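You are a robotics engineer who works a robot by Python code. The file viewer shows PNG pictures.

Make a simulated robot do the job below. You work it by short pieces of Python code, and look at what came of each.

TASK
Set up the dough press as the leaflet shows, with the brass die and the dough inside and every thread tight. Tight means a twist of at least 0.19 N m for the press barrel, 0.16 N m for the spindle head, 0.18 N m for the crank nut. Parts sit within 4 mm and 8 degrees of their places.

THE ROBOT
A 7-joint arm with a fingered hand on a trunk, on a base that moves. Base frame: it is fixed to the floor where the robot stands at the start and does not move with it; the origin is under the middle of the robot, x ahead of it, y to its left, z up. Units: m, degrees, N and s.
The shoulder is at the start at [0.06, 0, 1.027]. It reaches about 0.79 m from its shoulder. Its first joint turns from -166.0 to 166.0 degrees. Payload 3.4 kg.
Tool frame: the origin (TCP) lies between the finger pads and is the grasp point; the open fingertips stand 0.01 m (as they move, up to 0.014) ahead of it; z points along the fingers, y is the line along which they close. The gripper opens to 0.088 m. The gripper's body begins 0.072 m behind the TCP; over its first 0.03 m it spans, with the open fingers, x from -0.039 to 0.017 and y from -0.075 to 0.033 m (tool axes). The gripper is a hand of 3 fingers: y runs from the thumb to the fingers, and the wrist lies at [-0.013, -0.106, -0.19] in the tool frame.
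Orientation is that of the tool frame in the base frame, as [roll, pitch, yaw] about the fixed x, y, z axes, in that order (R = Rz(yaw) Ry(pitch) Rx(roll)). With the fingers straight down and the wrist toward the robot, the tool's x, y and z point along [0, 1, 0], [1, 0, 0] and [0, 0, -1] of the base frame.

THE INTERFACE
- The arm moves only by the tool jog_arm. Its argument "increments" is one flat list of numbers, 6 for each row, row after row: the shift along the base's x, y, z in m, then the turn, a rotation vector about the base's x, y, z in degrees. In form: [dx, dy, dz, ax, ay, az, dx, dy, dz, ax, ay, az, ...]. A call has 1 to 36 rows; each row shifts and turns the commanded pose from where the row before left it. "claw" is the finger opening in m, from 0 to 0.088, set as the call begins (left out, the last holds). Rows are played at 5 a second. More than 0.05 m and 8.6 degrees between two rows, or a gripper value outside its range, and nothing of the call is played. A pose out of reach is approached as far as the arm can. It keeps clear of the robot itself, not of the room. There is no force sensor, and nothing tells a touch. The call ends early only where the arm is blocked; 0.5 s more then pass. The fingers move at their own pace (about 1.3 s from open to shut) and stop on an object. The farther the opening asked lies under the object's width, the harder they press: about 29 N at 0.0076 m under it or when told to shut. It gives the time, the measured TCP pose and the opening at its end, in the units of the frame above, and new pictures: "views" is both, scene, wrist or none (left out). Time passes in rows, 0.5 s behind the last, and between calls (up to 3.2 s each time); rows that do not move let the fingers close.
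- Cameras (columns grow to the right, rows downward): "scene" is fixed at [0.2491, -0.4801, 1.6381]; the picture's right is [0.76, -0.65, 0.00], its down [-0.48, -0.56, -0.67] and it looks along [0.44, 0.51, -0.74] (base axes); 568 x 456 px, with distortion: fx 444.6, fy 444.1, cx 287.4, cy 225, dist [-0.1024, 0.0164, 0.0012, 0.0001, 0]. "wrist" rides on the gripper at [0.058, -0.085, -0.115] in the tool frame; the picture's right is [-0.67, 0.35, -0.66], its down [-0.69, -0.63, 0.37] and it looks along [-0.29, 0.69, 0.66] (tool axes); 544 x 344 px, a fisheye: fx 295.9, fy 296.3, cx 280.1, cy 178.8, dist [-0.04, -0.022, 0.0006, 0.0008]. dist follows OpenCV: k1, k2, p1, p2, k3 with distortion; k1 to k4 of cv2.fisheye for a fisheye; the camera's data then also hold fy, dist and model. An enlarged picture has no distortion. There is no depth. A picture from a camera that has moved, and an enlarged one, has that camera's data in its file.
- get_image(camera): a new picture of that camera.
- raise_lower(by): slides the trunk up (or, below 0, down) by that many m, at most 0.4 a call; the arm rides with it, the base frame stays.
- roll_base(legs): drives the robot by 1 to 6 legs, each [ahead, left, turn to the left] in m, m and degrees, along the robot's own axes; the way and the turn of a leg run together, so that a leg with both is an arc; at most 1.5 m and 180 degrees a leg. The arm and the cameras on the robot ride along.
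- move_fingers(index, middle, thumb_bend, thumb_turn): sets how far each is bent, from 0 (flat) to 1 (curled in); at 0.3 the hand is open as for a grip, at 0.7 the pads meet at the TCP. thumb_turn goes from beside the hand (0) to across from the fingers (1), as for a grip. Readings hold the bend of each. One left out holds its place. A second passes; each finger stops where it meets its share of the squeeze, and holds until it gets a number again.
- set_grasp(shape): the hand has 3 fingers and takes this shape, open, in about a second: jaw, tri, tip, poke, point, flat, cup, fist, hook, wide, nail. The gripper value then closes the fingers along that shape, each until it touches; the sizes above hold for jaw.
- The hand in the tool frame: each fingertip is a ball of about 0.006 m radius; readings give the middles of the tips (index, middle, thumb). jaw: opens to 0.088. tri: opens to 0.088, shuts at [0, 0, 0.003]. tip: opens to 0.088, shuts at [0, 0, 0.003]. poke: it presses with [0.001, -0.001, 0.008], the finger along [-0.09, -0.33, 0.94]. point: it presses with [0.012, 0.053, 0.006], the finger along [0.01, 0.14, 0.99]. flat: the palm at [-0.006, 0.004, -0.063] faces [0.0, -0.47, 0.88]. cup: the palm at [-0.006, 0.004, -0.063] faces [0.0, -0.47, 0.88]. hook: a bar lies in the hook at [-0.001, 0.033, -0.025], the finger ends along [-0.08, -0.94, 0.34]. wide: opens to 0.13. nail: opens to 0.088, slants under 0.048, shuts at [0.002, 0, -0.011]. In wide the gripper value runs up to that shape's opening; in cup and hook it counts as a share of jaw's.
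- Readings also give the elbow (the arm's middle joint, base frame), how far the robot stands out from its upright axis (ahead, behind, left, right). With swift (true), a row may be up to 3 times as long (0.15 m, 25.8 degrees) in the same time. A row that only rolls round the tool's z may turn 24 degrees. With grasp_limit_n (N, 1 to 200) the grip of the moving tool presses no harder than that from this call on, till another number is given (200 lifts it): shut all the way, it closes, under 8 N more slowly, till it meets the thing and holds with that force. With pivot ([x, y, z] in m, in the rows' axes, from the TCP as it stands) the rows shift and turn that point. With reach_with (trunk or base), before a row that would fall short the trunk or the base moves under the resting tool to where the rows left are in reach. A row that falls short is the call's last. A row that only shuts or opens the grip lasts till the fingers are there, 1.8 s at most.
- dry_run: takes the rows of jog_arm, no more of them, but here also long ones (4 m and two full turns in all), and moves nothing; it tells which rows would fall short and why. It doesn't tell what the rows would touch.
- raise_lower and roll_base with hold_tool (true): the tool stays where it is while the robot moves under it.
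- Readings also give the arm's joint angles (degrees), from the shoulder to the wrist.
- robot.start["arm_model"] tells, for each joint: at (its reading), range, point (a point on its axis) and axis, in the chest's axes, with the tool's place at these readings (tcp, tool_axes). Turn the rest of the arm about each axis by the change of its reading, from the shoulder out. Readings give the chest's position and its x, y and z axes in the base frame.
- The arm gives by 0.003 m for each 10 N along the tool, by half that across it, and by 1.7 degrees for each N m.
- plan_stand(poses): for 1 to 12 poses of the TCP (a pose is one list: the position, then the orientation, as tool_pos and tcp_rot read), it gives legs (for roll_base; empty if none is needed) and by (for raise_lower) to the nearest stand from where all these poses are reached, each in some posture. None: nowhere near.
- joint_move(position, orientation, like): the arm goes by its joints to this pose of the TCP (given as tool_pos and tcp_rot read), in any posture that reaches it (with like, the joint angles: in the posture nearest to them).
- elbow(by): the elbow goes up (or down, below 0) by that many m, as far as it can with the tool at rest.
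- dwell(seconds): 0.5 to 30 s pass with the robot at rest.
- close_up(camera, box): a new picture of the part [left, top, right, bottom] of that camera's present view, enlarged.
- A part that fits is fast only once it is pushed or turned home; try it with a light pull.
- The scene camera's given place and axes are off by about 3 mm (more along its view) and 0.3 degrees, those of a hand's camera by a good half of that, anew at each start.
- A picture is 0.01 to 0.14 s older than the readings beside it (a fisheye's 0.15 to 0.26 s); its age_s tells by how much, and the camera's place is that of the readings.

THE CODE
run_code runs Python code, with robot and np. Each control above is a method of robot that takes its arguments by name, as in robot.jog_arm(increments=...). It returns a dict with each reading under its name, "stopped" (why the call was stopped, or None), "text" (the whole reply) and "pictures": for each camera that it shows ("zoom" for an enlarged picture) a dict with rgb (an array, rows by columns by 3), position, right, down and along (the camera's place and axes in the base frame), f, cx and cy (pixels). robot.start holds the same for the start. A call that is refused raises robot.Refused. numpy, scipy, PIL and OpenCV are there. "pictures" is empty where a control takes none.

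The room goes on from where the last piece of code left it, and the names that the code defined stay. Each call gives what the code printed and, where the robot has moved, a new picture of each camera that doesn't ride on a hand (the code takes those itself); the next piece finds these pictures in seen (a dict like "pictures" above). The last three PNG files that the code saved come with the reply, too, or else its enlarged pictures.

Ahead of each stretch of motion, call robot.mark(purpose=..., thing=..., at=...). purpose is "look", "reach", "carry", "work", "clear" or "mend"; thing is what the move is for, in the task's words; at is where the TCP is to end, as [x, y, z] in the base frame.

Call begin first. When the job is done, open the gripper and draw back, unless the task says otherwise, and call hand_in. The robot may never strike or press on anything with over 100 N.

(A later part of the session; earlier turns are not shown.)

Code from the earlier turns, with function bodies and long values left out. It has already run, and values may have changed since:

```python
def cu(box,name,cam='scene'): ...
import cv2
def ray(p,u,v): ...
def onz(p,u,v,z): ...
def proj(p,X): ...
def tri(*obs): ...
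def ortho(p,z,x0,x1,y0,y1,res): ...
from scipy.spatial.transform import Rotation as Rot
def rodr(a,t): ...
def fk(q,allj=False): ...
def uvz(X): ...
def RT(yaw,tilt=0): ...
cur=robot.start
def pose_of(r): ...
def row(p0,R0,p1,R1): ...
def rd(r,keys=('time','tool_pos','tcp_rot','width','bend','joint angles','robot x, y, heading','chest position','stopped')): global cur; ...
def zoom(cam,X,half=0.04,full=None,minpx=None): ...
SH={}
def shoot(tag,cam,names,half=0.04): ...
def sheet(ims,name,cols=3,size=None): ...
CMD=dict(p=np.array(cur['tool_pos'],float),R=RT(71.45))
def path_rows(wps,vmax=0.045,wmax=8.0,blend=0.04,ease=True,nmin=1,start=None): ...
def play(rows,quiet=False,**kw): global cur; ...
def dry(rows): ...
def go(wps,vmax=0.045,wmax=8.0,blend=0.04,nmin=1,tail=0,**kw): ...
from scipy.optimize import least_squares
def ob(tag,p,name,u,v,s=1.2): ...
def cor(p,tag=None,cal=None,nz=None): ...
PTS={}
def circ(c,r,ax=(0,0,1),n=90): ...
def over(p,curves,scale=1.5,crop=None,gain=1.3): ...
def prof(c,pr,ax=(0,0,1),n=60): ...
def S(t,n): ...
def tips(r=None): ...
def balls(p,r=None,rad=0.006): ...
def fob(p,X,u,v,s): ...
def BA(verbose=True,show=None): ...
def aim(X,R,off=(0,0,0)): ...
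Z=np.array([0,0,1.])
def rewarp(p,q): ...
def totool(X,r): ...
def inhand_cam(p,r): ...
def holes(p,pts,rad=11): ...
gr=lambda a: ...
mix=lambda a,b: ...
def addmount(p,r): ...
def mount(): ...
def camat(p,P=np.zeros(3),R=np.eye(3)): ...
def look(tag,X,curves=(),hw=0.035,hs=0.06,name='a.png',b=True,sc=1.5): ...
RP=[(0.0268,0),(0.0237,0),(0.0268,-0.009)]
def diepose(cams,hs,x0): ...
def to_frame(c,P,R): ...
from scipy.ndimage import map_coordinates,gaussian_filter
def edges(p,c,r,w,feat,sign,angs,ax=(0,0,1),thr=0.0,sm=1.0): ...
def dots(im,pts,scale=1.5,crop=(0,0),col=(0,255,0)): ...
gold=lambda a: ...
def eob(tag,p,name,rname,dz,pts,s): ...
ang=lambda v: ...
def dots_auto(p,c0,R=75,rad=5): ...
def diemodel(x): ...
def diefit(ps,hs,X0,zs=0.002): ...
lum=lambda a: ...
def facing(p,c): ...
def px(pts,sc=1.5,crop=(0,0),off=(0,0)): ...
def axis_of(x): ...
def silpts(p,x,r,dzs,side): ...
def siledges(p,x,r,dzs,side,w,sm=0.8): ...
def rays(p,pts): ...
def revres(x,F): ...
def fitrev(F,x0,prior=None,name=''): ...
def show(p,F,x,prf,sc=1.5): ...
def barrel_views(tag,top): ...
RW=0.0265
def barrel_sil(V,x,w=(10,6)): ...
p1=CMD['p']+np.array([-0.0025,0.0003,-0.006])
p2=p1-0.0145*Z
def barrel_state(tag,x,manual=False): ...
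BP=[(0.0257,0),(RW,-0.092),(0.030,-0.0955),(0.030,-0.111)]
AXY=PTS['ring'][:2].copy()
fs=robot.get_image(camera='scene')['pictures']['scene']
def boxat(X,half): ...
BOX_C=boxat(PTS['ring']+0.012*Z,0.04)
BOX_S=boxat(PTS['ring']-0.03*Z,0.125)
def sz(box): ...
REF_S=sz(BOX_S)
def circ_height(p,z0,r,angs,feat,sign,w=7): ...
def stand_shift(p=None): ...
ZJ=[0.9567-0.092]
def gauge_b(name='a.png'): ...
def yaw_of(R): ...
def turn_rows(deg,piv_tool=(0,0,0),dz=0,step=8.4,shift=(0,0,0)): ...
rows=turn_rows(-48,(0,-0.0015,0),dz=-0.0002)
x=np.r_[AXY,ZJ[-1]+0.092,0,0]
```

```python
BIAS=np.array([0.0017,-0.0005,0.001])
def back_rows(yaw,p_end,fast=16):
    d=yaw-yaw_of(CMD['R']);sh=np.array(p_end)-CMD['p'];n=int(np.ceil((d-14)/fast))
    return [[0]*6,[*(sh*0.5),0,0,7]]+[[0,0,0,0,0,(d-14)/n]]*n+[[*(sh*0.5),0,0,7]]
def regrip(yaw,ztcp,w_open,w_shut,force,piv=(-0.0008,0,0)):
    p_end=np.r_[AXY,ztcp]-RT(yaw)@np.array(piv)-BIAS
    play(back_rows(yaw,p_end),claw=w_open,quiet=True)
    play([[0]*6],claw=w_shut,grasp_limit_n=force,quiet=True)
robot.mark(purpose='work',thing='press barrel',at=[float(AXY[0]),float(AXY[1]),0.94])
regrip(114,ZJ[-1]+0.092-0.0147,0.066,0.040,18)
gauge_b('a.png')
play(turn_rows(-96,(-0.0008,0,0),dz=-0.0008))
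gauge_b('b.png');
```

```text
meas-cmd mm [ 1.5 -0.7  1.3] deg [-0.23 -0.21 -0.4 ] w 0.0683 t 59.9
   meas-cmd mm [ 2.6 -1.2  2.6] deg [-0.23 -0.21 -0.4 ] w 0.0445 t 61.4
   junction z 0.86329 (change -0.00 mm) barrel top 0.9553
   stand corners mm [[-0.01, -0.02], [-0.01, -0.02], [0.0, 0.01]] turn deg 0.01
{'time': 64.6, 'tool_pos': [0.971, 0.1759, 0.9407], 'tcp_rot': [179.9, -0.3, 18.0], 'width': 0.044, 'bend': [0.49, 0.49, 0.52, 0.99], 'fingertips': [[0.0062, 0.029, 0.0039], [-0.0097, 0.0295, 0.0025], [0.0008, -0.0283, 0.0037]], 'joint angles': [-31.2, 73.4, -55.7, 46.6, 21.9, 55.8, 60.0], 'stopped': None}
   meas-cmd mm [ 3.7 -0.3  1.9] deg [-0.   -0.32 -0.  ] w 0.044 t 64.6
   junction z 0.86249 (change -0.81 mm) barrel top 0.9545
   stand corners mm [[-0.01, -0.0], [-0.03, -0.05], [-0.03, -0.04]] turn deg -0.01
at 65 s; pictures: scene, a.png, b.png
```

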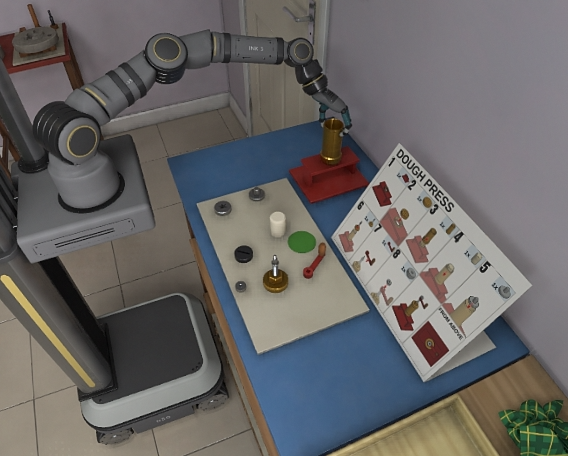

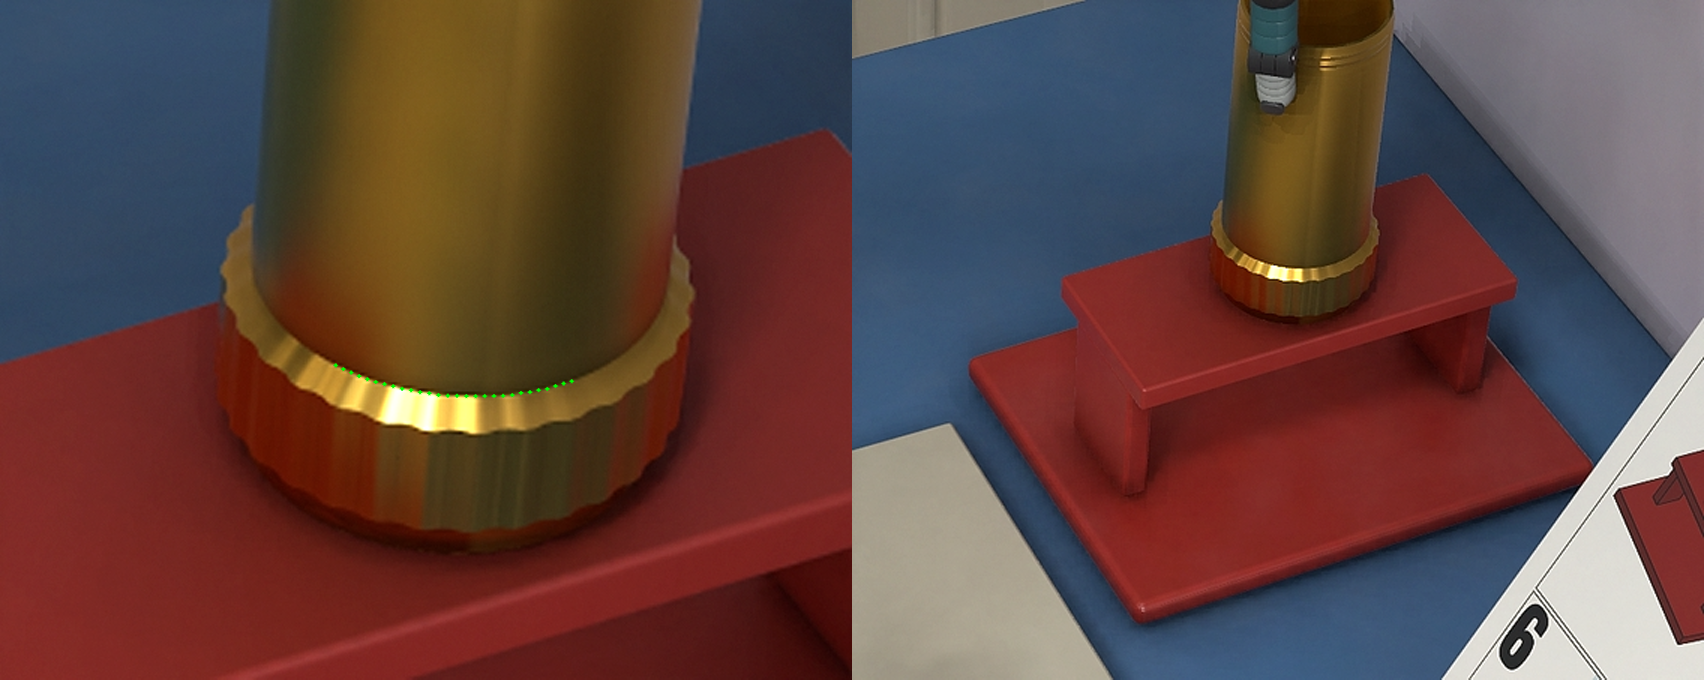

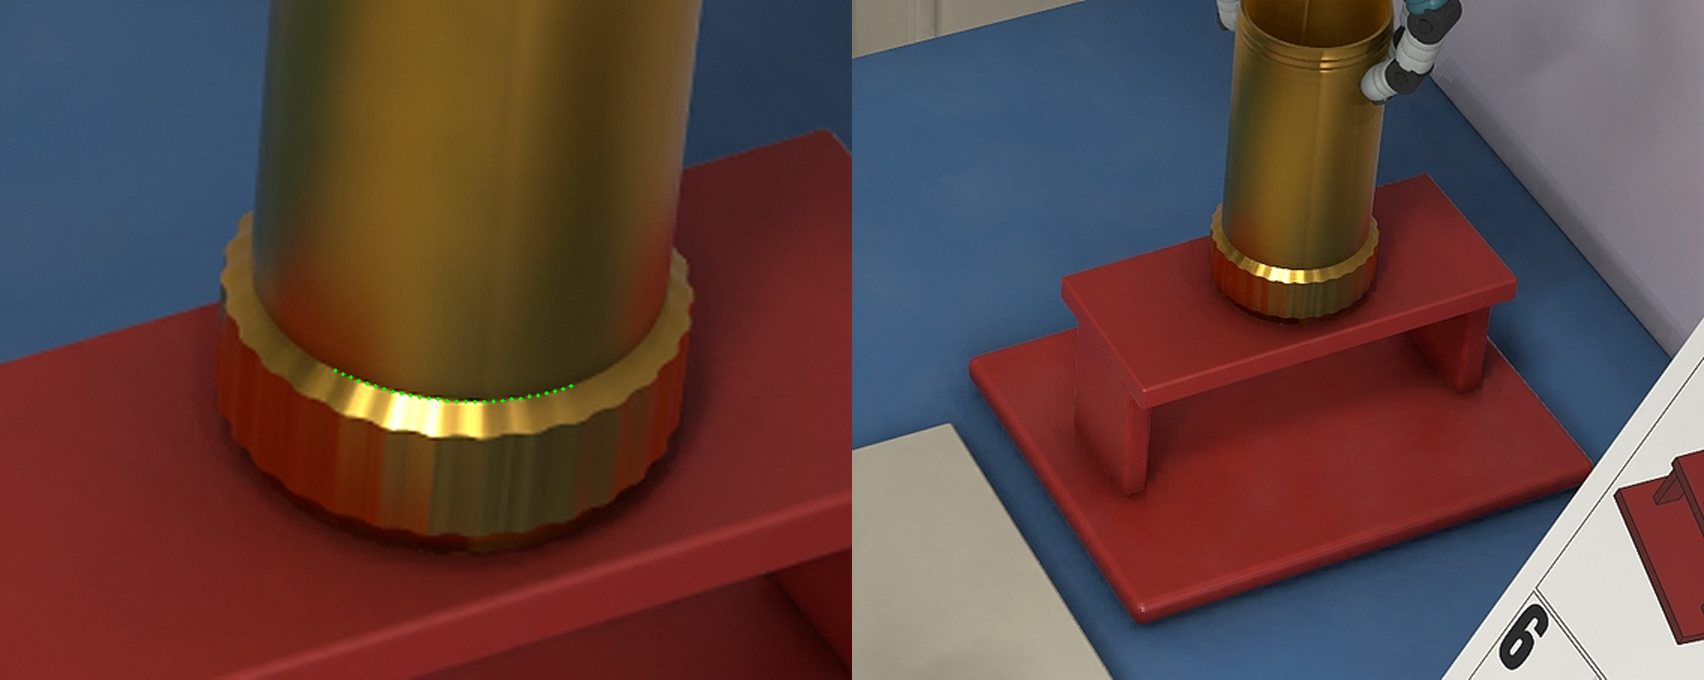

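```python
TOT=189
def stroke_b(parts_=3,deg=96,force=18):
    global TOT
    regrip(114,ZJ[-1]+0.092-0.0147,0.066,0.040,force)
    for k in range(parts_):
        d=deg/parts_;play(turn_rows(-d,(-0.0008,0,0),dz=-d/120e3,step=8.2) if parts_<3 else [[0,0,-d/480e3,0,0,-d/4]]*4,quiet=True)
        z0=ZJ[-1];gauge_b('b.png');dd=(z0-ZJ[-1])*120e3;TOT+=dd;print('   turned about',round(dd),'of',d,'total',round(TOT),'yaw',round(yaw_of(CMD['R'])))
        if dd<d-9: return False
    return True
for i in range(2):
    if not stroke_b(): break
```

```text
meas-cmd mm [ 0.7 -2.7  1.9] deg [-0.09 -0.04 -0.3 ] w 0.0688 t 68.3
   meas-cmd mm [ 2.9  0.  -0.9] deg [-0.18 -0.08  0.1 ] w 0.0448 t 69.7
   meas-cmd mm [4.9 0.1 1.1] deg [-0.03 -0.2  -0.  ] w 0.0437 t 71.1
   junction z 0.86224 (change -0.24 mm) barrel top 0.9542
   stand corners mm [[-0.01, -0.0], [-0.02, -0.04], [0.05, 0.01]] turn deg 0.02
   turned about 29 of 32.0 total 218 yaw 82
   meas-cmd mm [ 3.2 -2.8  0.1] deg [-0.21 -0.09  0.  ] w 0.0437 t 72.5
   junction z 0.86195 (change -0.29 mm) barrel top 0.9540
   stand corners mm [[-0.0, 0.01], [-0.02, -0.06], [-0.02, 0.0]] turn deg -0.0
   turned about 35 of 32.0 total 253 yaw 50
   meas-cmd mm [ 3.3 -2.9  0.1] deg [-0.25 -0.19  0.1 ] w 0.044 t 74.0
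   junction z 0.86168 (change -0.27 mm) barrel top 0.9537
   stand corners mm [[-0.02, 0.0], [-0.02, -0.05], [-0.03, -0.03]] turn deg -0.01
   turned about 32 of 32.0 total 285 yaw 18
   meas-cmd mm [ 0.9  0.2 -0.5] deg [ 0.13 -0.05 -0.1 ] w 0.0682 t 77.2
   meas-cmd mm [1.8 0.8 1. ] deg [ 0.18  0.08 -0.1 ] w 0.0435 t 78.7
   meas-cmd mm [ 2.5  0.7 -0.1] deg [ 0.09 -0.11 -0.1 ] w 0.0442 t 80.1
   junction z 0.86141 (change -0.27 mm) barrel top 0.9534
   stand corners mm [[-0.01, -0.0], [-0.02, -0.04], [0.04, 0.01]] turn deg 0.01
   turned about 32 of 32.0 total 318 yaw 82
   meas-cmd mm [4.2 0.2 1.1] deg [ 0.18 -0.41 -0.  ] w 0.0443 t 81.5
   junction z 0.86112 (change -0.29 mm) barrel top 0.9531
   stand corners mm [[-0.01, 0.0], [-0.02, -0.06], [-0.02, 0.0]] turn deg -0.0
   turned about 35 of 32.0 total 352 yaw 50
   meas-cmd mm [ 3.7 -1.6  0.2] deg [-0.1  -0.35 -0.1 ] w 0.0441 t 83.1
   junction z 0.86088 (change -0.24 mm) barrel top 0.9529
   stand corners mm [[-0.02, -0.01], [-0.03, -0.06], [-0.05, -0.04]] turn deg -0.02
   turned about 29 of 32.0 total 382 yaw 18
at 83 s; pictures: scene, b.png
```

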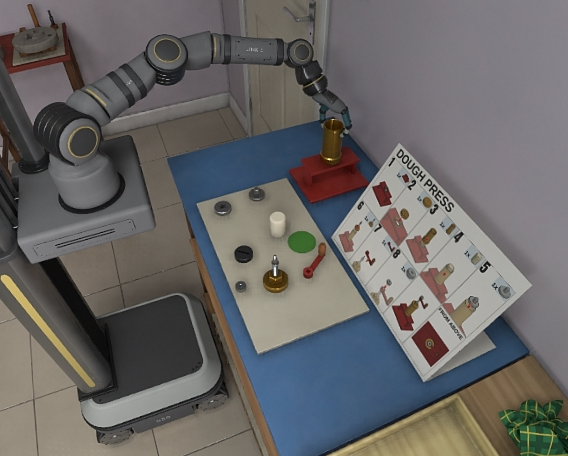

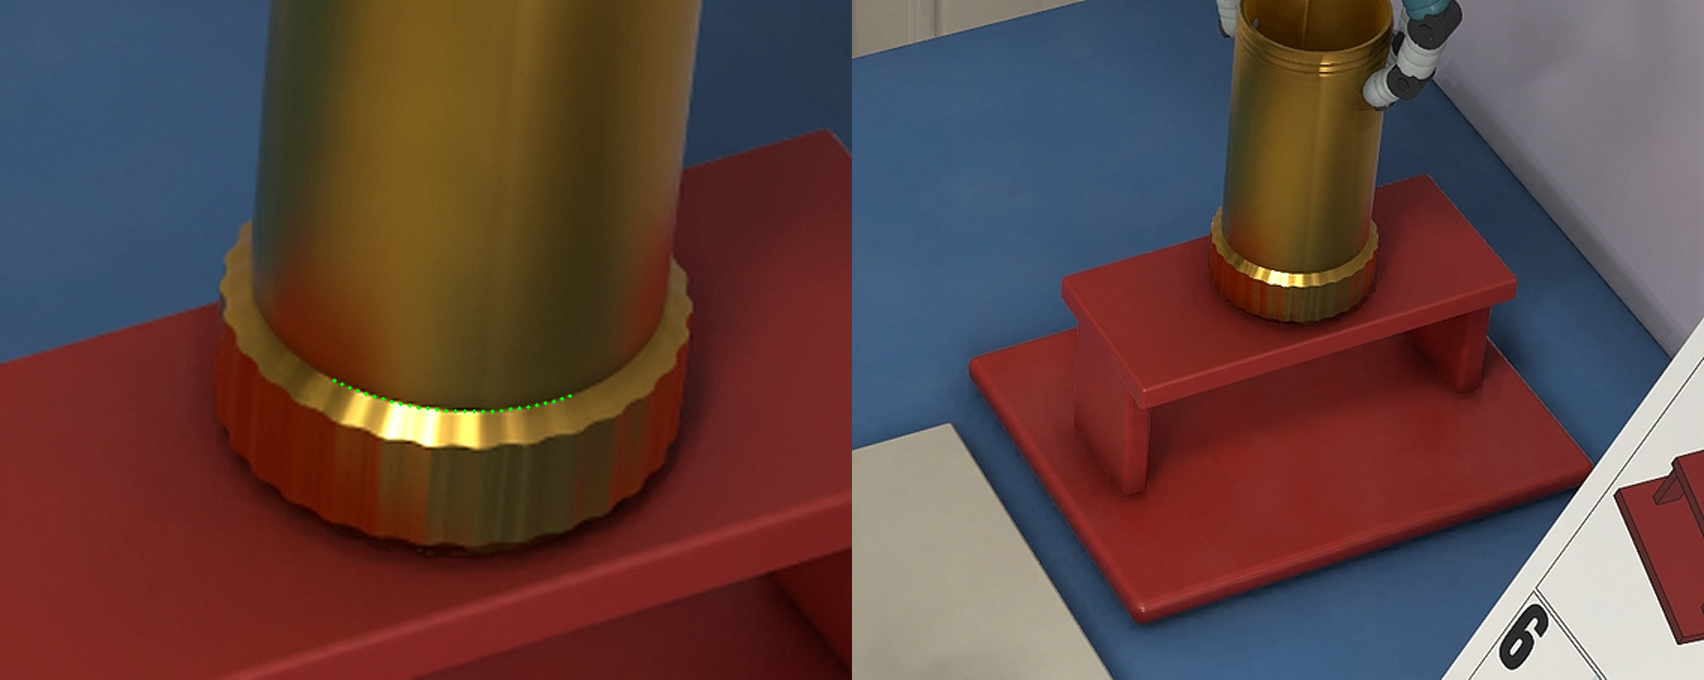

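```python
BIAS=np.array([0.002,-0.0006,0.0006])
for i in range(3):
    if not stroke_b(): break
print(cur['text'])
```

```text
meas-cmd mm [ 1.4 -2.1 -0.4] deg [ 0.04 -0.09  0.1 ] w 0.0677 t 86.3
   meas-cmd mm [ 1.7 -2.1 -0.9] deg [-0.09 -0.04  0.1 ] w 0.0442 t 87.8
   meas-cmd mm [ 4.4 -1.5  0.3] deg [-0.03 -0.2  -0.1 ] w 0.0441 t 89.2
   junction z 0.86062 (change -0.26 mm) barrel top 0.9526
   stand corners mm [[-0.01, -0.01], [-0.02, -0.05], [0.03, 0.01]] turn deg 0.01
   turned about 31 of 32.0 total 412 yaw 82
   meas-cmd mm [ 4.7 -1.6  0.4] deg [-0.06 -0.08 -0.1 ] w 0.044 t 90.9
   junction z 0.86035 (change -0.28 mm) barrel top 0.9523
   stand corners mm [[-0.02, -0.0], [-0.03, -0.06], [-0.02, -0.01]] turn deg -0.0
   turned about 33 of 32.0 total 445 yaw 50
   meas-cmd mm [ 3.9 -2.4 -1.1] deg [-0.1  -0.35  0.1 ] w 0.0438 t 92.3
   junction z 0.86009 (change -0.26 mm) barrel top 0.9521
   stand corners mm [[-0.02, -0.01], [-0.03, -0.05], [-0.06, -0.03]] turn deg -0.02
   turned about 31 of 32.0 total 477 yaw 18
   meas-cmd mm [ 1.9 -1.7 -0.1] deg [-0.33 -0.25 -0.2 ] w 0.0669 t 95.5
   meas-cmd mm [ 2.1 -1.7 -0.4] deg [-0.18 -0.08 -0.2 ] w 0.0434 t 97.0
   meas-cmd mm [ 2.4 -0.2 -0.6] deg [0.  0.  0.1] w 0.0441 t 98.4
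   junction z 0.85984 (change -0.25 mm) barrel top 0.9518
   stand corners mm [[-0.02, 0.0], [-0.03, -0.04], [0.03, 0.0]] turn deg 0.01
   turned about 30 of 32.0 total 507 yaw 82
   meas-cmd mm [ 2.6 -0.3 -0.6] deg [-0.01  0.14 -0.  ] w 0.0441 t 99.9
   junction z 0.85956 (change -0.28 mm) barrel top 0.9516
   stand corners mm [[-0.02, -0.0], [-0.03, -0.06], [-0.02, -0.0]] turn deg 0.0
   turned about 34 of 32.0 total 541 yaw 50
   meas-cmd mm [ 2.9 -0.5 -0.5] deg [-0.03 -0.22 -0.  ] w 0.0442 t 101.2
   junction z 0.85929 (change -0.27 mm) barrel top 0.9513
   stand corners mm [[-0.02, -0.0], [-0.03, -0.05], [-0.05, -0.04]] turn deg -0.02
   turned about 32 of 32.0 total 573 yaw 18
   meas-cmd mm [ 2.1 -1.3 -0.5] deg [0.09 0.04 0.2 ] w 0.0686 t 104.5
   meas-cmd mm [ 2.3 -1.1 -0.8] deg [0.09 0.04 0.1 ] w 0.0435 t 106.6
   meas-cmd mm [ 1.3 -1.1 -0.5] deg [ 0.3  -0.04  0.1 ] w 0.0447 t 107.9
   junction z 0.85901 (change -0.27 mm) barrel top 0.9510
   stand corners mm [[-0.02, 0.0], [-0.03, -0.04], [0.02, 0.0]] turn deg 0.01
   turned about 33 of 32.0 total 606 yaw 82
   meas-cmd mm [ 2.6 -1.  -2.2] deg [ 0.04 -0.42  0.2 ] w 0.0444 t 109.4
   junction z 0.85876 (change -0.25 mm) barrel top 0.9508
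   stand corners mm [[-0.03, -0.01], [-0.04, -0.06], [-0.03, -0.0]] turn deg -0.0
   turned about 30 of 32.0 total 636 yaw 50
   meas-cmd mm [ 3.  -1.4 -2.3] deg [-0.16  0.16  0.1 ] w 0.0445 t 110.8
   junction z 0.85849 (change -0.28 mm) barrel top 0.9505
   stand corners mm [[-0.03, -0.01], [-0.04, -0.05], [-0.06, -0.04]] turn deg -0.02
   turned about 33 of 32.0 total 669 yaw 18
time: 110.8
tool_pos: [0.9689, 0.1754, 0.9329]
tcp_rot: [179.9, 0.2, 18.1]
width: 0.0445
shape: jaw
bend: [0.48, 0.49, 0.52, 1.0]
fingertips: [[0.0047, 0.0304, 0.004], [-0.009, 0.0279, 0.0026], [-0.0004, -0.0287, 0.0031]]
joint angles: [-31.6, 73.8, -56.0, 47.3, 22.4, 55.1, 59.7]
elbow: [0.6342, 0.3785, 1.1685]
joints allow a turn about the tool's z of: [10.0, -110.0]
trunk travel left (down, up): [-0.588, 0.002]
robot x, y, heading: [0.3232, 0.3696, -18.6]
stands out: [0.716, 0.274, 0.268, 0.276]
chest position: [0.3224, 0.3685, 1.1128]
chest axes: [[0.948, -0.3184, -0.0008], [0.3184, 0.948, -0.0009], [0.001, 0.0006, 1.0]]
at 111 s; pictures: scene, b.png
```

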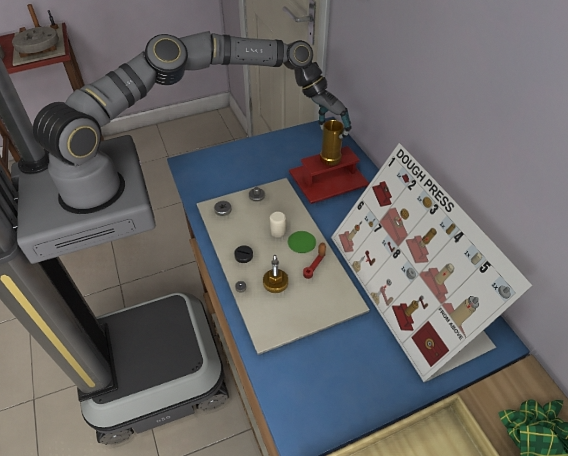

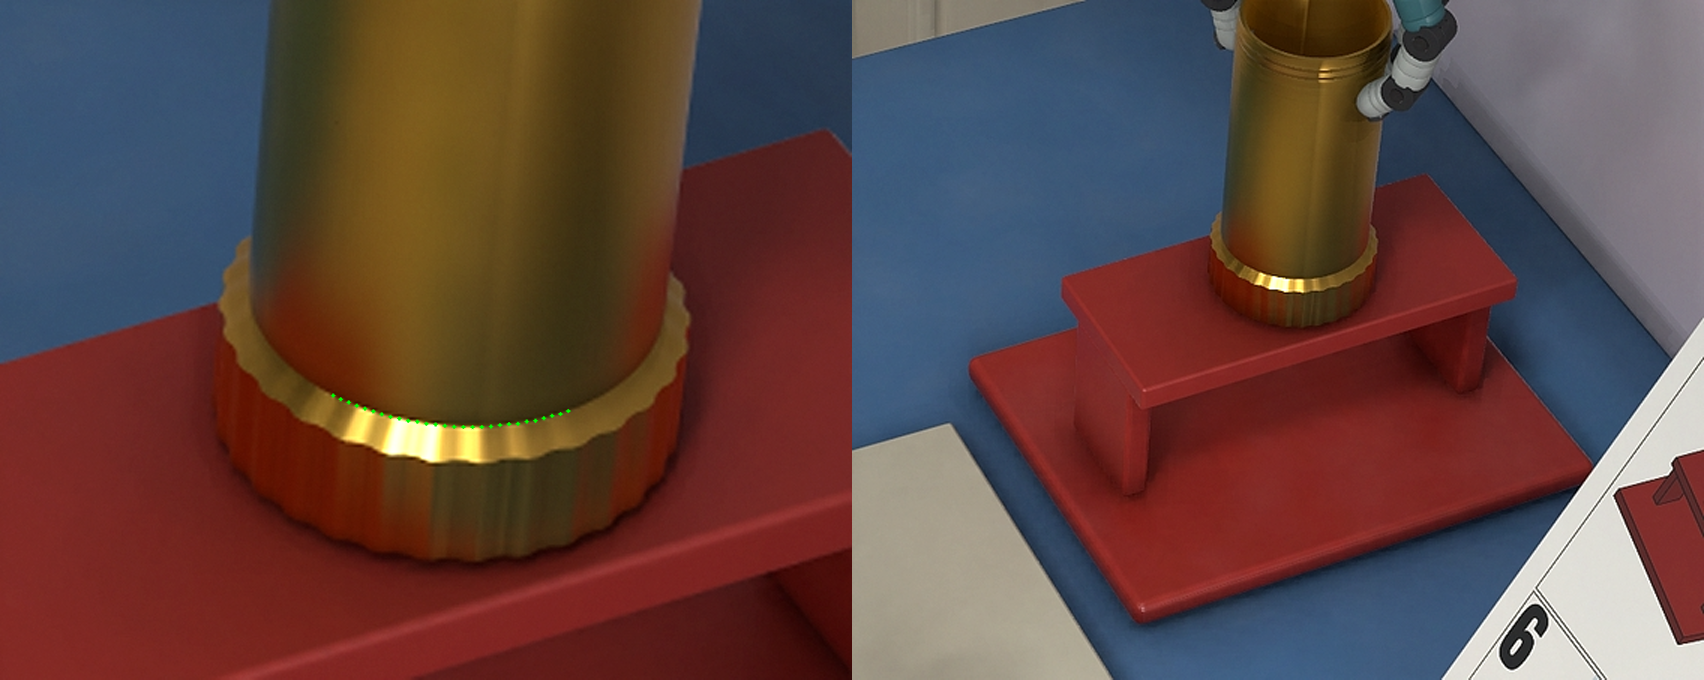

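```python
stroke_b()
print(cur['text'])
```

```text
meas-cmd mm [ 1.3 -0.2 -0.4] deg [-0.23 -0.21  0.2 ] w 0.0671 t 114.1
   meas-cmd mm [ 1.4  0.  -0.9] deg [-0.14 -0.17  0.2 ] w 0.0443 t 115.3
   meas-cmd mm [ 3.4  0.3 -0.7] deg [ 0.07 -0.21 -0.  ] w 0.0439 t 116.6
   junction z 0.85822 (change -0.27 mm) barrel top 0.9502
   stand corners mm [[-0.02, 0.0], [-0.05, -0.05], [0.01, 0.0]] turn deg 0.01
   turned about 32 of 32.0 total 701 yaw 82
   meas-cmd mm [ 4.6 -1.4 -1.2] deg [-0.27 -0.17  0.2 ] w 0.0438 t 118.0
   junction z 0.85796 (change -0.26 mm) barrel top 0.9500
   stand corners mm [[-0.03, -0.0], [-0.05, -0.07], [-0.03, 0.0]] turn deg 0.0
   turned about 31 of 32.0 total 732 yaw 50
   meas-cmd mm [ 4.7  0.2 -1.2] deg [ 0.09 -0.6   0.2 ] w 0.0438 t 119.4
   junction z 0.85770 (change -0.26 mm) barrel top 0.9497
   stand corners mm [[-0.02, 0.0], [-0.05, -0.05], [-0.07, -0.04]] turn deg -0.02
   turned about 31 of 32.0 total 763 yaw 18
time: 119.4
tool_pos: [0.9706, 0.177, 0.9332]
tcp_rot: [179.9, -0.6, 18.2]
width: 0.0438
shape: jaw
bend: [0.49, 0.48, 0.55, 1.0]
fingertips: [[0.0059, 0.0292, 0.0025], [-0.0076, 0.0303, 0.0024], [0.0014, -0.0288, 0.0024]]
joint angles: [-32.6, 74.5, -58.2, 48.2, 25.3, 54.5, 58.8]
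elbow: [0.6322, 0.3849, 1.1649]
joints allow a turn about the tool's z of: [10.0, -110.0]
trunk travel left (down, up): [-0.588, 0.002]
robot x, y, heading: [0.3233, 0.3695, -18.6]
stands out: [0.717, 0.274, 0.268, 0.276]
chest position: [0.3209, 0.3691, 1.1149]
chest axes: [[0.948, -0.3184, -0.0013], [0.3184, 0.948, -0.0012], [0.0016, 0.0008, 1.0]]
at 119 s; pictures: scene, b.png
```

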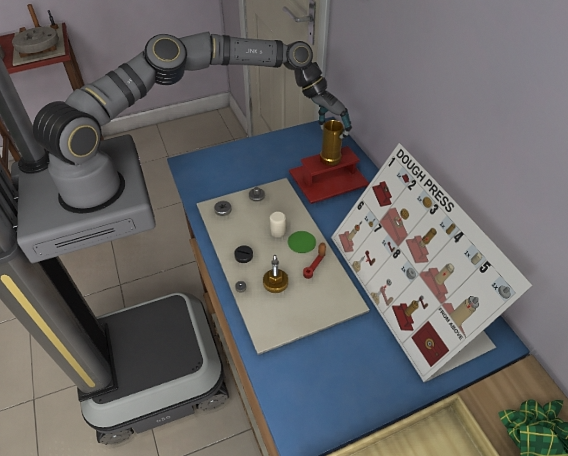

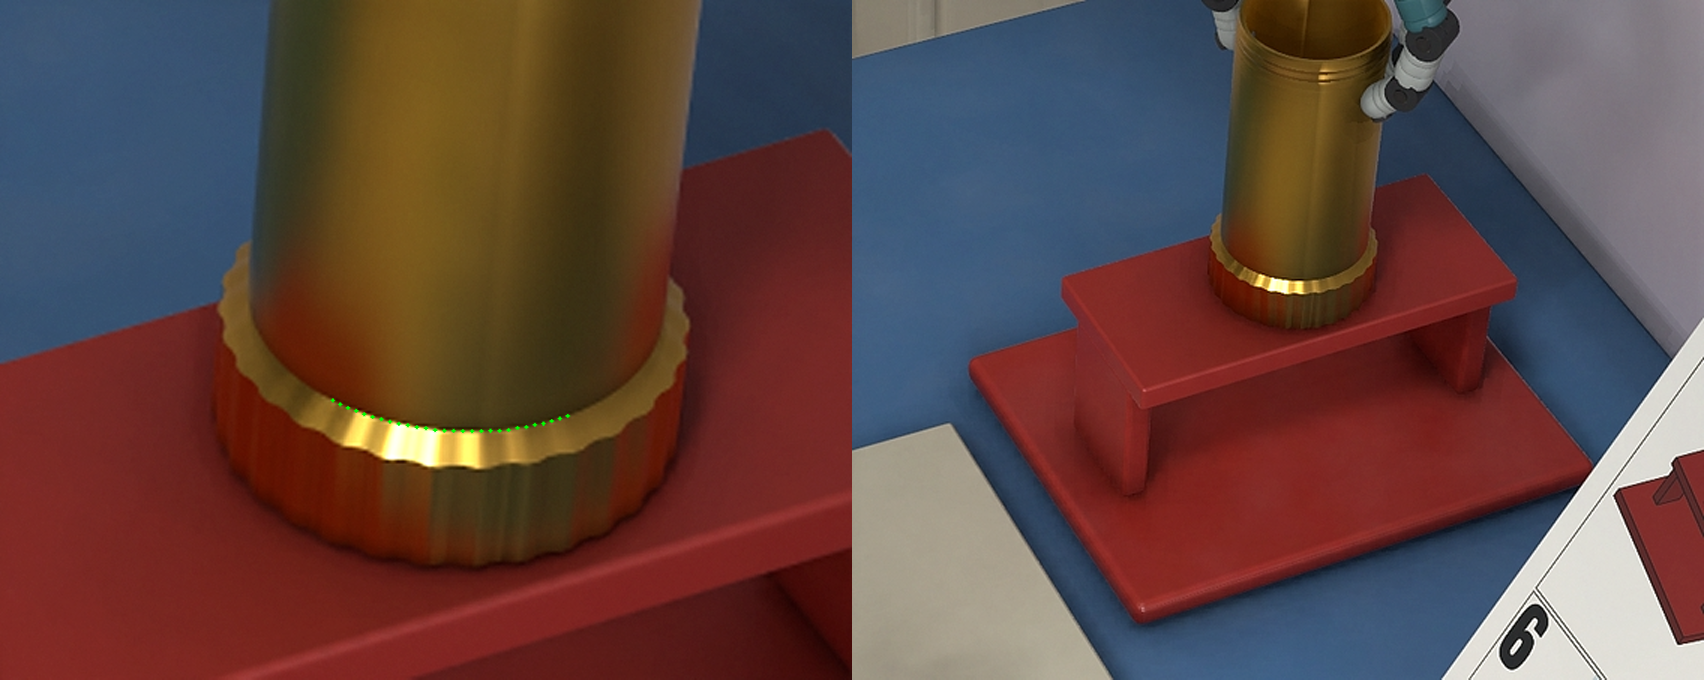

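```python
stroke_b()
print(cur['text'])
x=np.r_[AXY,ZJ[-1]+0.092,0,0]
look('w20',x[:3]-0.02*Z,prof(x[:3],BP[:1]),hw=0.05,hs=0.06)
```

```text
meas-cmd mm [ 1.4  0.3 -2.2] deg [ 0.13 -0.05  0.1 ] w 0.0675 t 122.8
   meas-cmd mm [ 2.6 -0.8 -0.1] deg [ 0. -0. -0.] w 0.0441 t 124.0
   meas-cmd mm [ 2.  -1.  -1.7] deg [ 0.1  -0.01 -0.1 ] w 0.044 t 125.4
   junction z 0.85742 (change -0.27 mm) barrel top 0.9494
   stand corners mm [[-0.03, -0.0], [-0.06, -0.05], [0.02, 0.01]] turn deg 0.02
   turned about 33 of 32.0 total 796 yaw 82
   meas-cmd mm [ 3.7 -0.9 -2.3] deg [-0.13 -0.15 -0.  ] w 0.0442 t 126.8
   junction z 0.85717 (change -0.26 mm) barrel top 0.9492
   stand corners mm [[-0.02, 0.01], [-0.06, -0.08], [-0.03, -0.01]] turn deg -0.01
   turned about 31 of 32.0 total 827 yaw 50
   meas-cmd mm [ 3.3 -0.5 -1. ] deg [-0.19 -0.38  0.1 ] w 0.0444 t 128.2
   junction z 0.85687 (change -0.29 mm) barrel top 0.9489
   stand corners mm [[-0.03, 0.0], [-0.06, -0.06], [-0.06, -0.04]] turn deg -0.02
   turned about 35 of 32.0 total 863 yaw 18
time: 128.2
tool_pos: [0.9692, 0.1763, 0.9326]
tcp_rot: [179.7, -0.3, 18.1]
width: 0.0444
shape: jaw
bend: [0.49, 0.49, 0.51, 0.99]
fingertips: [[0.0054, 0.0296, 0.0028], [-0.0098, 0.0282, 0.0025], [0.0025, -0.0287, 0.0036]]
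joint angles: [-32.3, 74.2, -57.4, 47.9, 24.0, 54.7, 59.3]
elbow: [0.6315, 0.3817, 1.1689]
joints allow a turn about the tool's z of: [10.0, -110.0]
trunk travel left (down, up): [-0.588, 0.002]
robot x, y, heading: [0.3232, 0.3696, -18.6]
stands out: [0.716, 0.274, 0.268, 0.276]
chest position: [0.3227, 0.3697, 1.1143]
chest axes: [[0.948, -0.3184, -0.0011], [0.3184, 0.948, -0.0012], [0.0014, 0.0008, 1.0]]
   cam-cmd mm [ 2.2 -0.3 -0.2] [-0.17 -0.35  0.1 ]
at 128 s; pictures: scene, b.png, a.png
```

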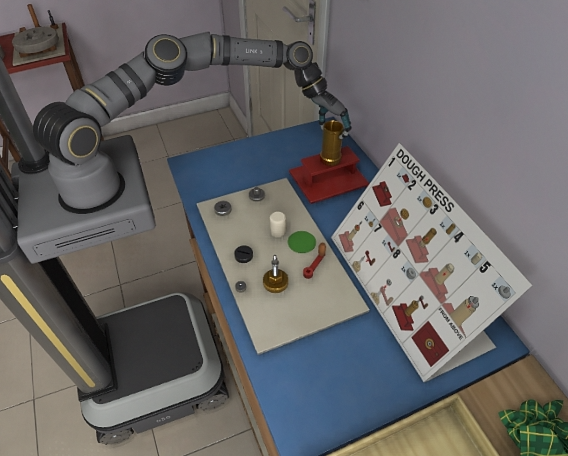

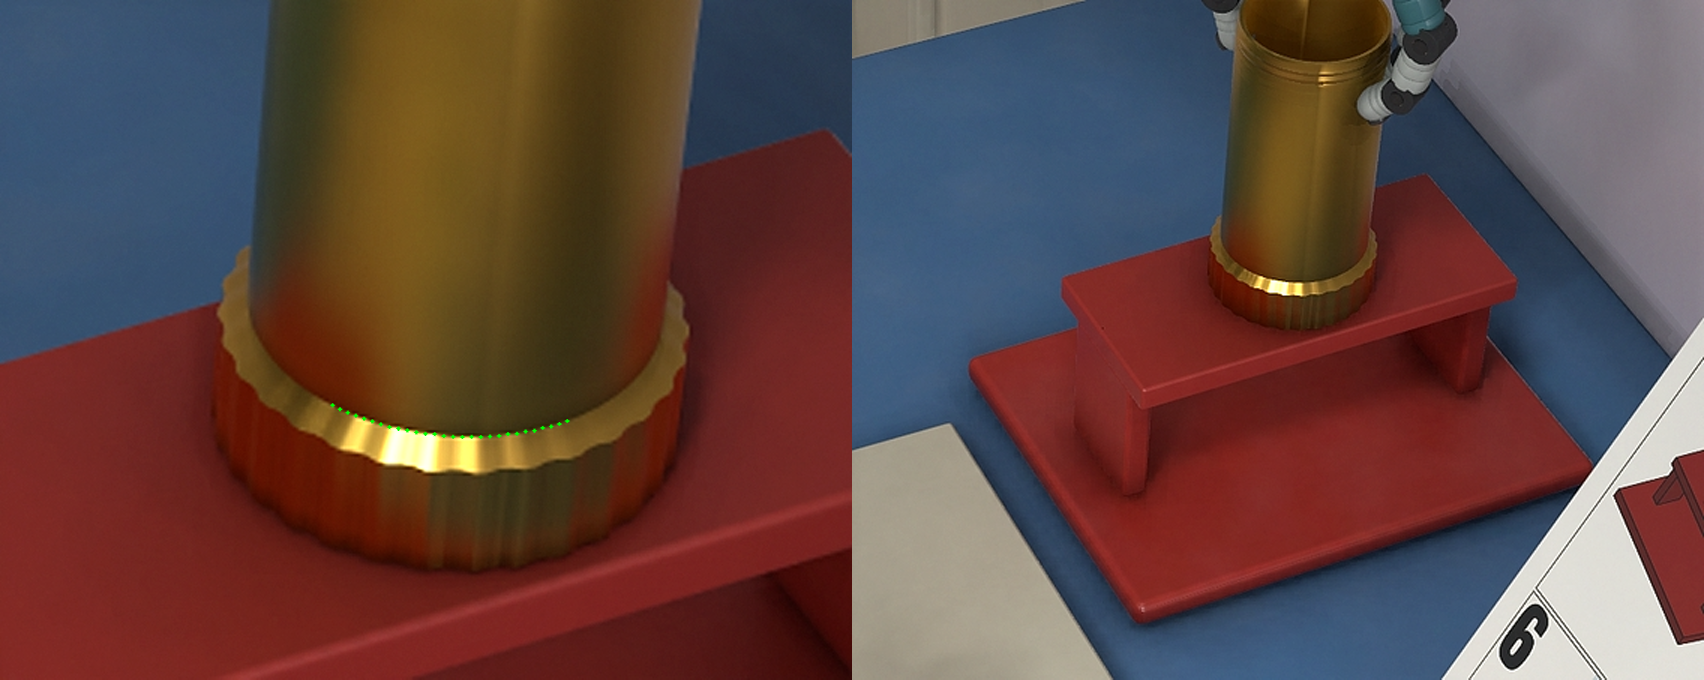

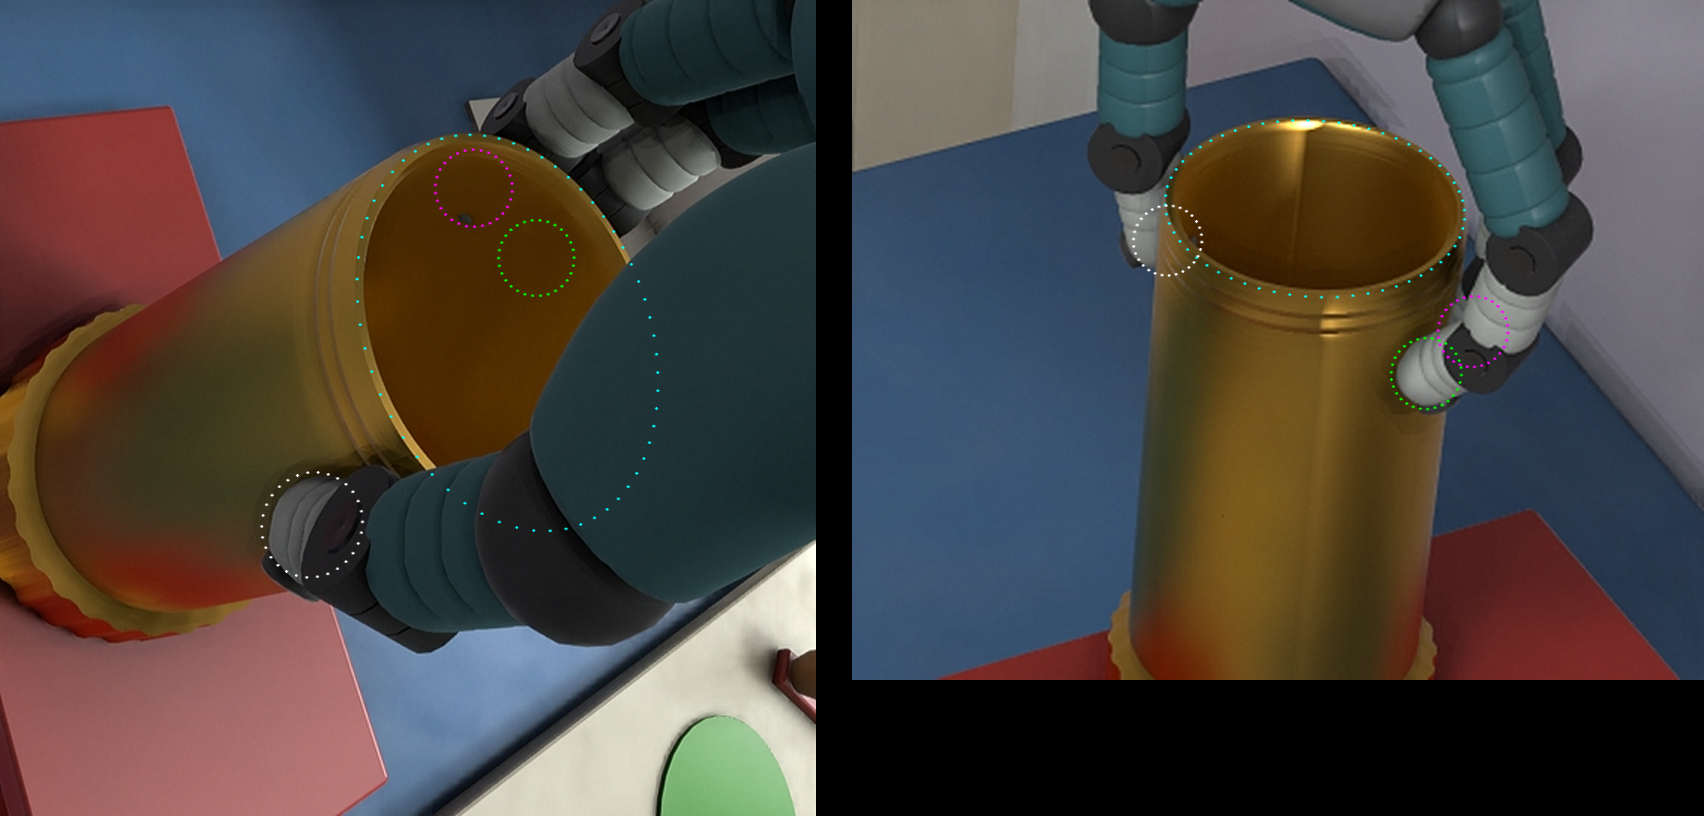

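```python
def flute_phase(p,z,r,N=None,angs=np.arange(-185,-85,0.5),w=5,sign=-1):
    F=gaussian_filter(lum(p['rgb'].astype(float)),0.7);a=np.radians(angs);dz=np.arange(-0.0016,0.0016,0.00005)
    P=np.stack([AXY[0]+r*np.cos(a)[:,None]+0*dz,AXY[1]+r*np.sin(a)[:,None]+0*dz,z+dz+0*a[:,None]],-1)
    uv=proj(p,P.reshape(-1,3));v=map_coordinates(F,[uv[:,1],uv[:,0]],order=1).reshape(len(a),-1);d=np.gradient(v,axis=1)*(-sign);d=np.maximum(d,0)**3
    e=(d*dz).sum(1)/d.sum(1);e-=np.polyval(np.polyfit(a,e,2),a)
    if N is None: return [(n,round(abs((e*np.exp(-1j*n*a)).mean())*2e3,3)) for n in range(20,40)]
    c=(e*np.hanning(len(a))*np.exp(-1j*N*a)).mean();return (-np.degrees(np.angle(c))/N)%(360/N),abs(c)*4e3
p=sz(BOX_C);print(flute_phase(p,ZJ[-1]-0.0035,0.030))
```

```text
[(20, np.float64(0.019)), (21, np.float64(0.053)), (22, np.float64(0.059)), (23, np.float64(0.028)), (24, np.float64(0.034)), (25, np.float64(0.08)), (26, np.float64(0.08)), (27, np.float64(0.018)), (28, np.float64(0.108)), (29, np.float64(0.236)), (30, np.float64(0.319)), (31, np.float64(0.319)), (32, np.float64(0.235)), (33, np.float64(0.104)), (34, np.float64(0.02)), (35, np.float64(0.088)), (36, np.float64(0.086)), (37, np.float64(0.034)), (38, np.float64(0.03)), (39, np.float64(0.066))]
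at 128 s; pictures: 351_zoom.png
```

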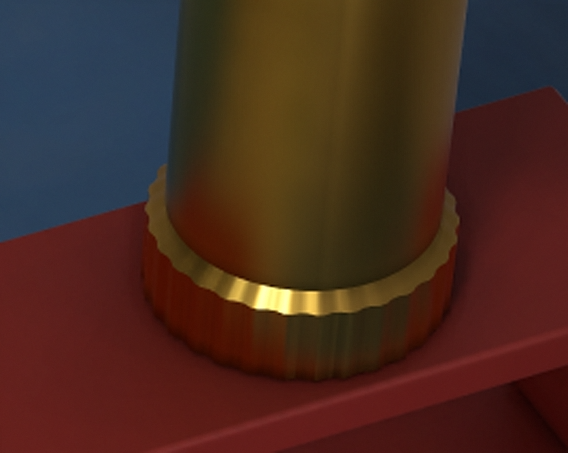

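```python
def flute(p,z,r,N,a0=-135,span=50,sign=-1):
    angs=np.arange(a0-span,a0+span,0.5);F=gaussian_filter(lum(p['rgb'].astype(float)),0.7);a=np.radians(angs);dz=np.arange(-0.0016,0.0016,0.00005)
    P=np.stack([AXY[0]+r*np.cos(a)[:,None]+0*dz,AXY[1]+r*np.sin(a)[:,None]+0*dz,z+dz+0*a[:,None]],-1)
    uv=proj(p,P.reshape(-1,3));v=map_coordinates(F,[uv[:,1],uv[:,0]],order=1).reshape(len(a),-1);d=np.gradient(v,axis=1)*(-sign);d=np.maximum(d,0)**3
    e=(d*dz).sum(1)/d.sum(1);e-=np.polyval(np.polyfit(a,e,2),a)
    c=(e*np.hanning(len(a))*np.exp(-1j*N*(a-np.radians(a0)))).mean();return (-np.degrees(np.angle(c))/N)%(360/N)
NB=31;PH=[flute(p,ZJ[-1]-0.0035,0.030,NB)]
def step_b(d):
    global TOT
    n=int(np.ceil(d/8.2));play([[0,0,-d/120e3/n,0,0,-d/n]]*n,quiet=True)
    z0=ZJ[-1];p=gauge_b('b.png');dd=(z0-ZJ[-1])*120e3;PH.append(flute(p,ZJ[-1]-0.0035,0.030,NB));per=360/NB
    f=(PH[-2]-PH[-1])%per;f+=per*round((dd-f)/per);TOT+=f
    print('   by height %.0f, by flutes %.1f of %.0f; total %.0f; yaw %.0f'%(dd,f,d,TOT,yaw_of(CMD['R'])),cur['bend'],cur['fingertips']);return f
regrip(114,ZJ[-1]+0.092-0.0147,0.066,0.040,18)
for k in range(3):
    if step_b(32)<28: break
```

```text
meas-cmd mm [ 2.  -1.2 -1.5] deg [ 0.04 -0.09 -0.1 ] w 0.069 t 132.1
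   meas-cmd mm [ 3.  -1.1 -1.4] deg [ 0.08 -0.18 -0.1 ] w 0.0439 t 133.5
   meas-cmd mm [ 3.4 -0.5 -3. ] deg [ 0.26 -0.34  0.7 ] w 0.0441 t 134.9
   junction z 0.85668 (change -0.19 mm) barrel top 0.9487
   stand corners mm [[-0.02, 0.0], [-0.07, -0.06], [0.01, 0.0]] turn deg 0.01
   by height 23, by flutes 25.0 of 32; total 888; yaw 82 [0.5, 0.49, 0.5, 1.0] [[0.0058, 0.0272, 0.0025], [-0.0089, 0.0287, 0.0042], [-0.002, -0.0298, 0.0028]]
at 135 s; pictures: scene, b.png
```

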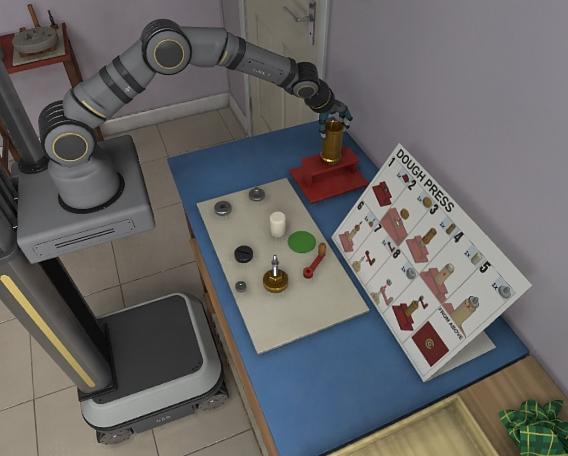

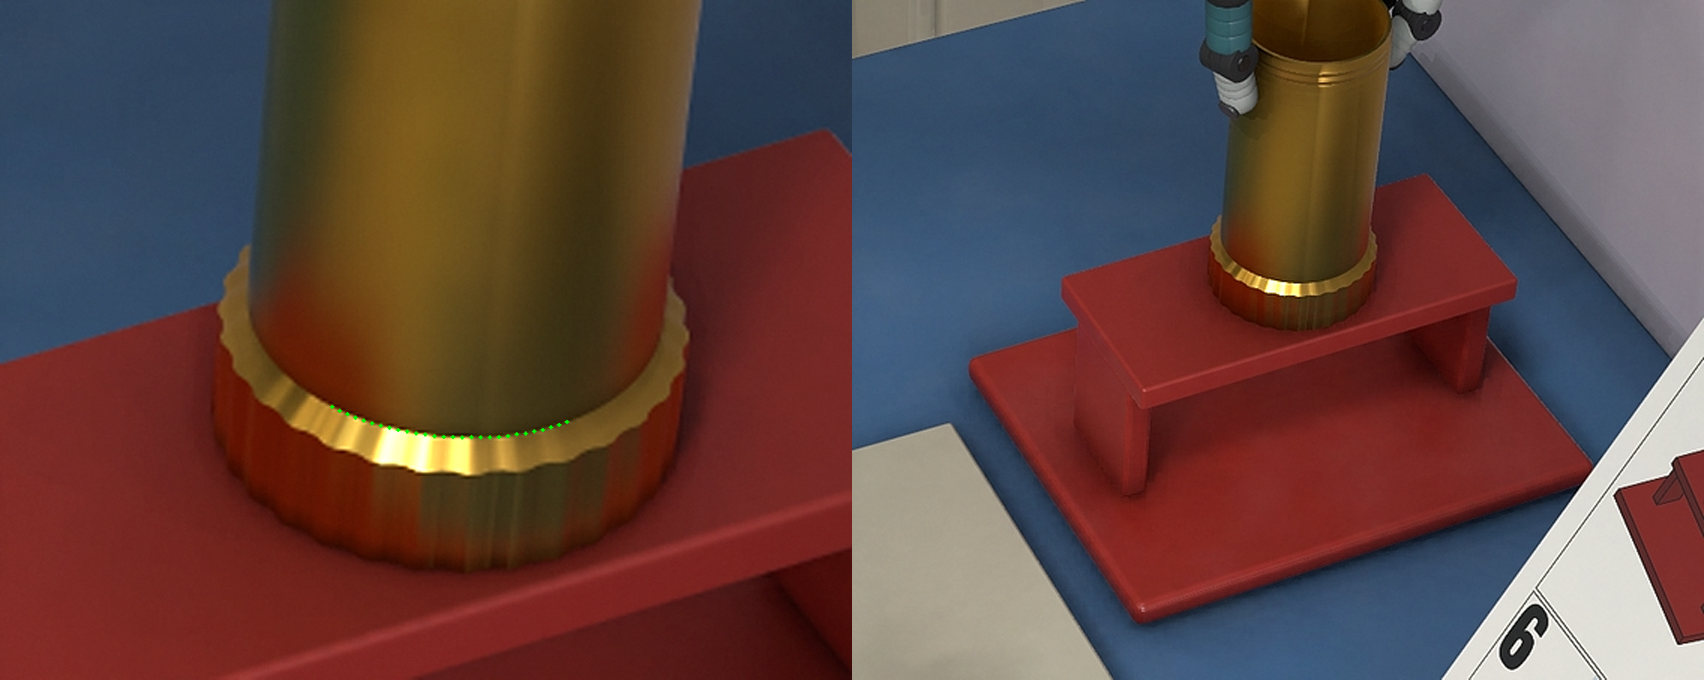

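```python
step_b(14)
x=np.r_[AXY,ZJ[-1]+0.092,0,0]
look('w21',x[:3]-0.02*Z,prof(x[:3],BP[:1]),hw=0.05,hs=0.06)
```

```text
meas-cmd mm [ 4.7  0.1 -0.5] deg [ 0.02 -0.22  0.8 ] w 0.0435 t 136.0
   junction z 0.85657 (change -0.11 mm) barrel top 0.9486
   stand corners mm [[-0.04, 0.0], [-0.06, -0.06], [0.0, 0.0]] turn deg 0.01
   by height 13, by flutes 12.2 of 14; total 900; yaw 68 [0.5, 0.49, 0.51, 1.0] [[0.0058, 0.0272, 0.0025], [-0.0089, 0.0287, 0.0042], [0.0003, -0.0308, 0.0028]]
   cam-cmd mm [ 2.4 -0.6 -0.5] [ 0.03 -0.17  0.72]
at 136 s; pictures: scene, b.png, a.png
```

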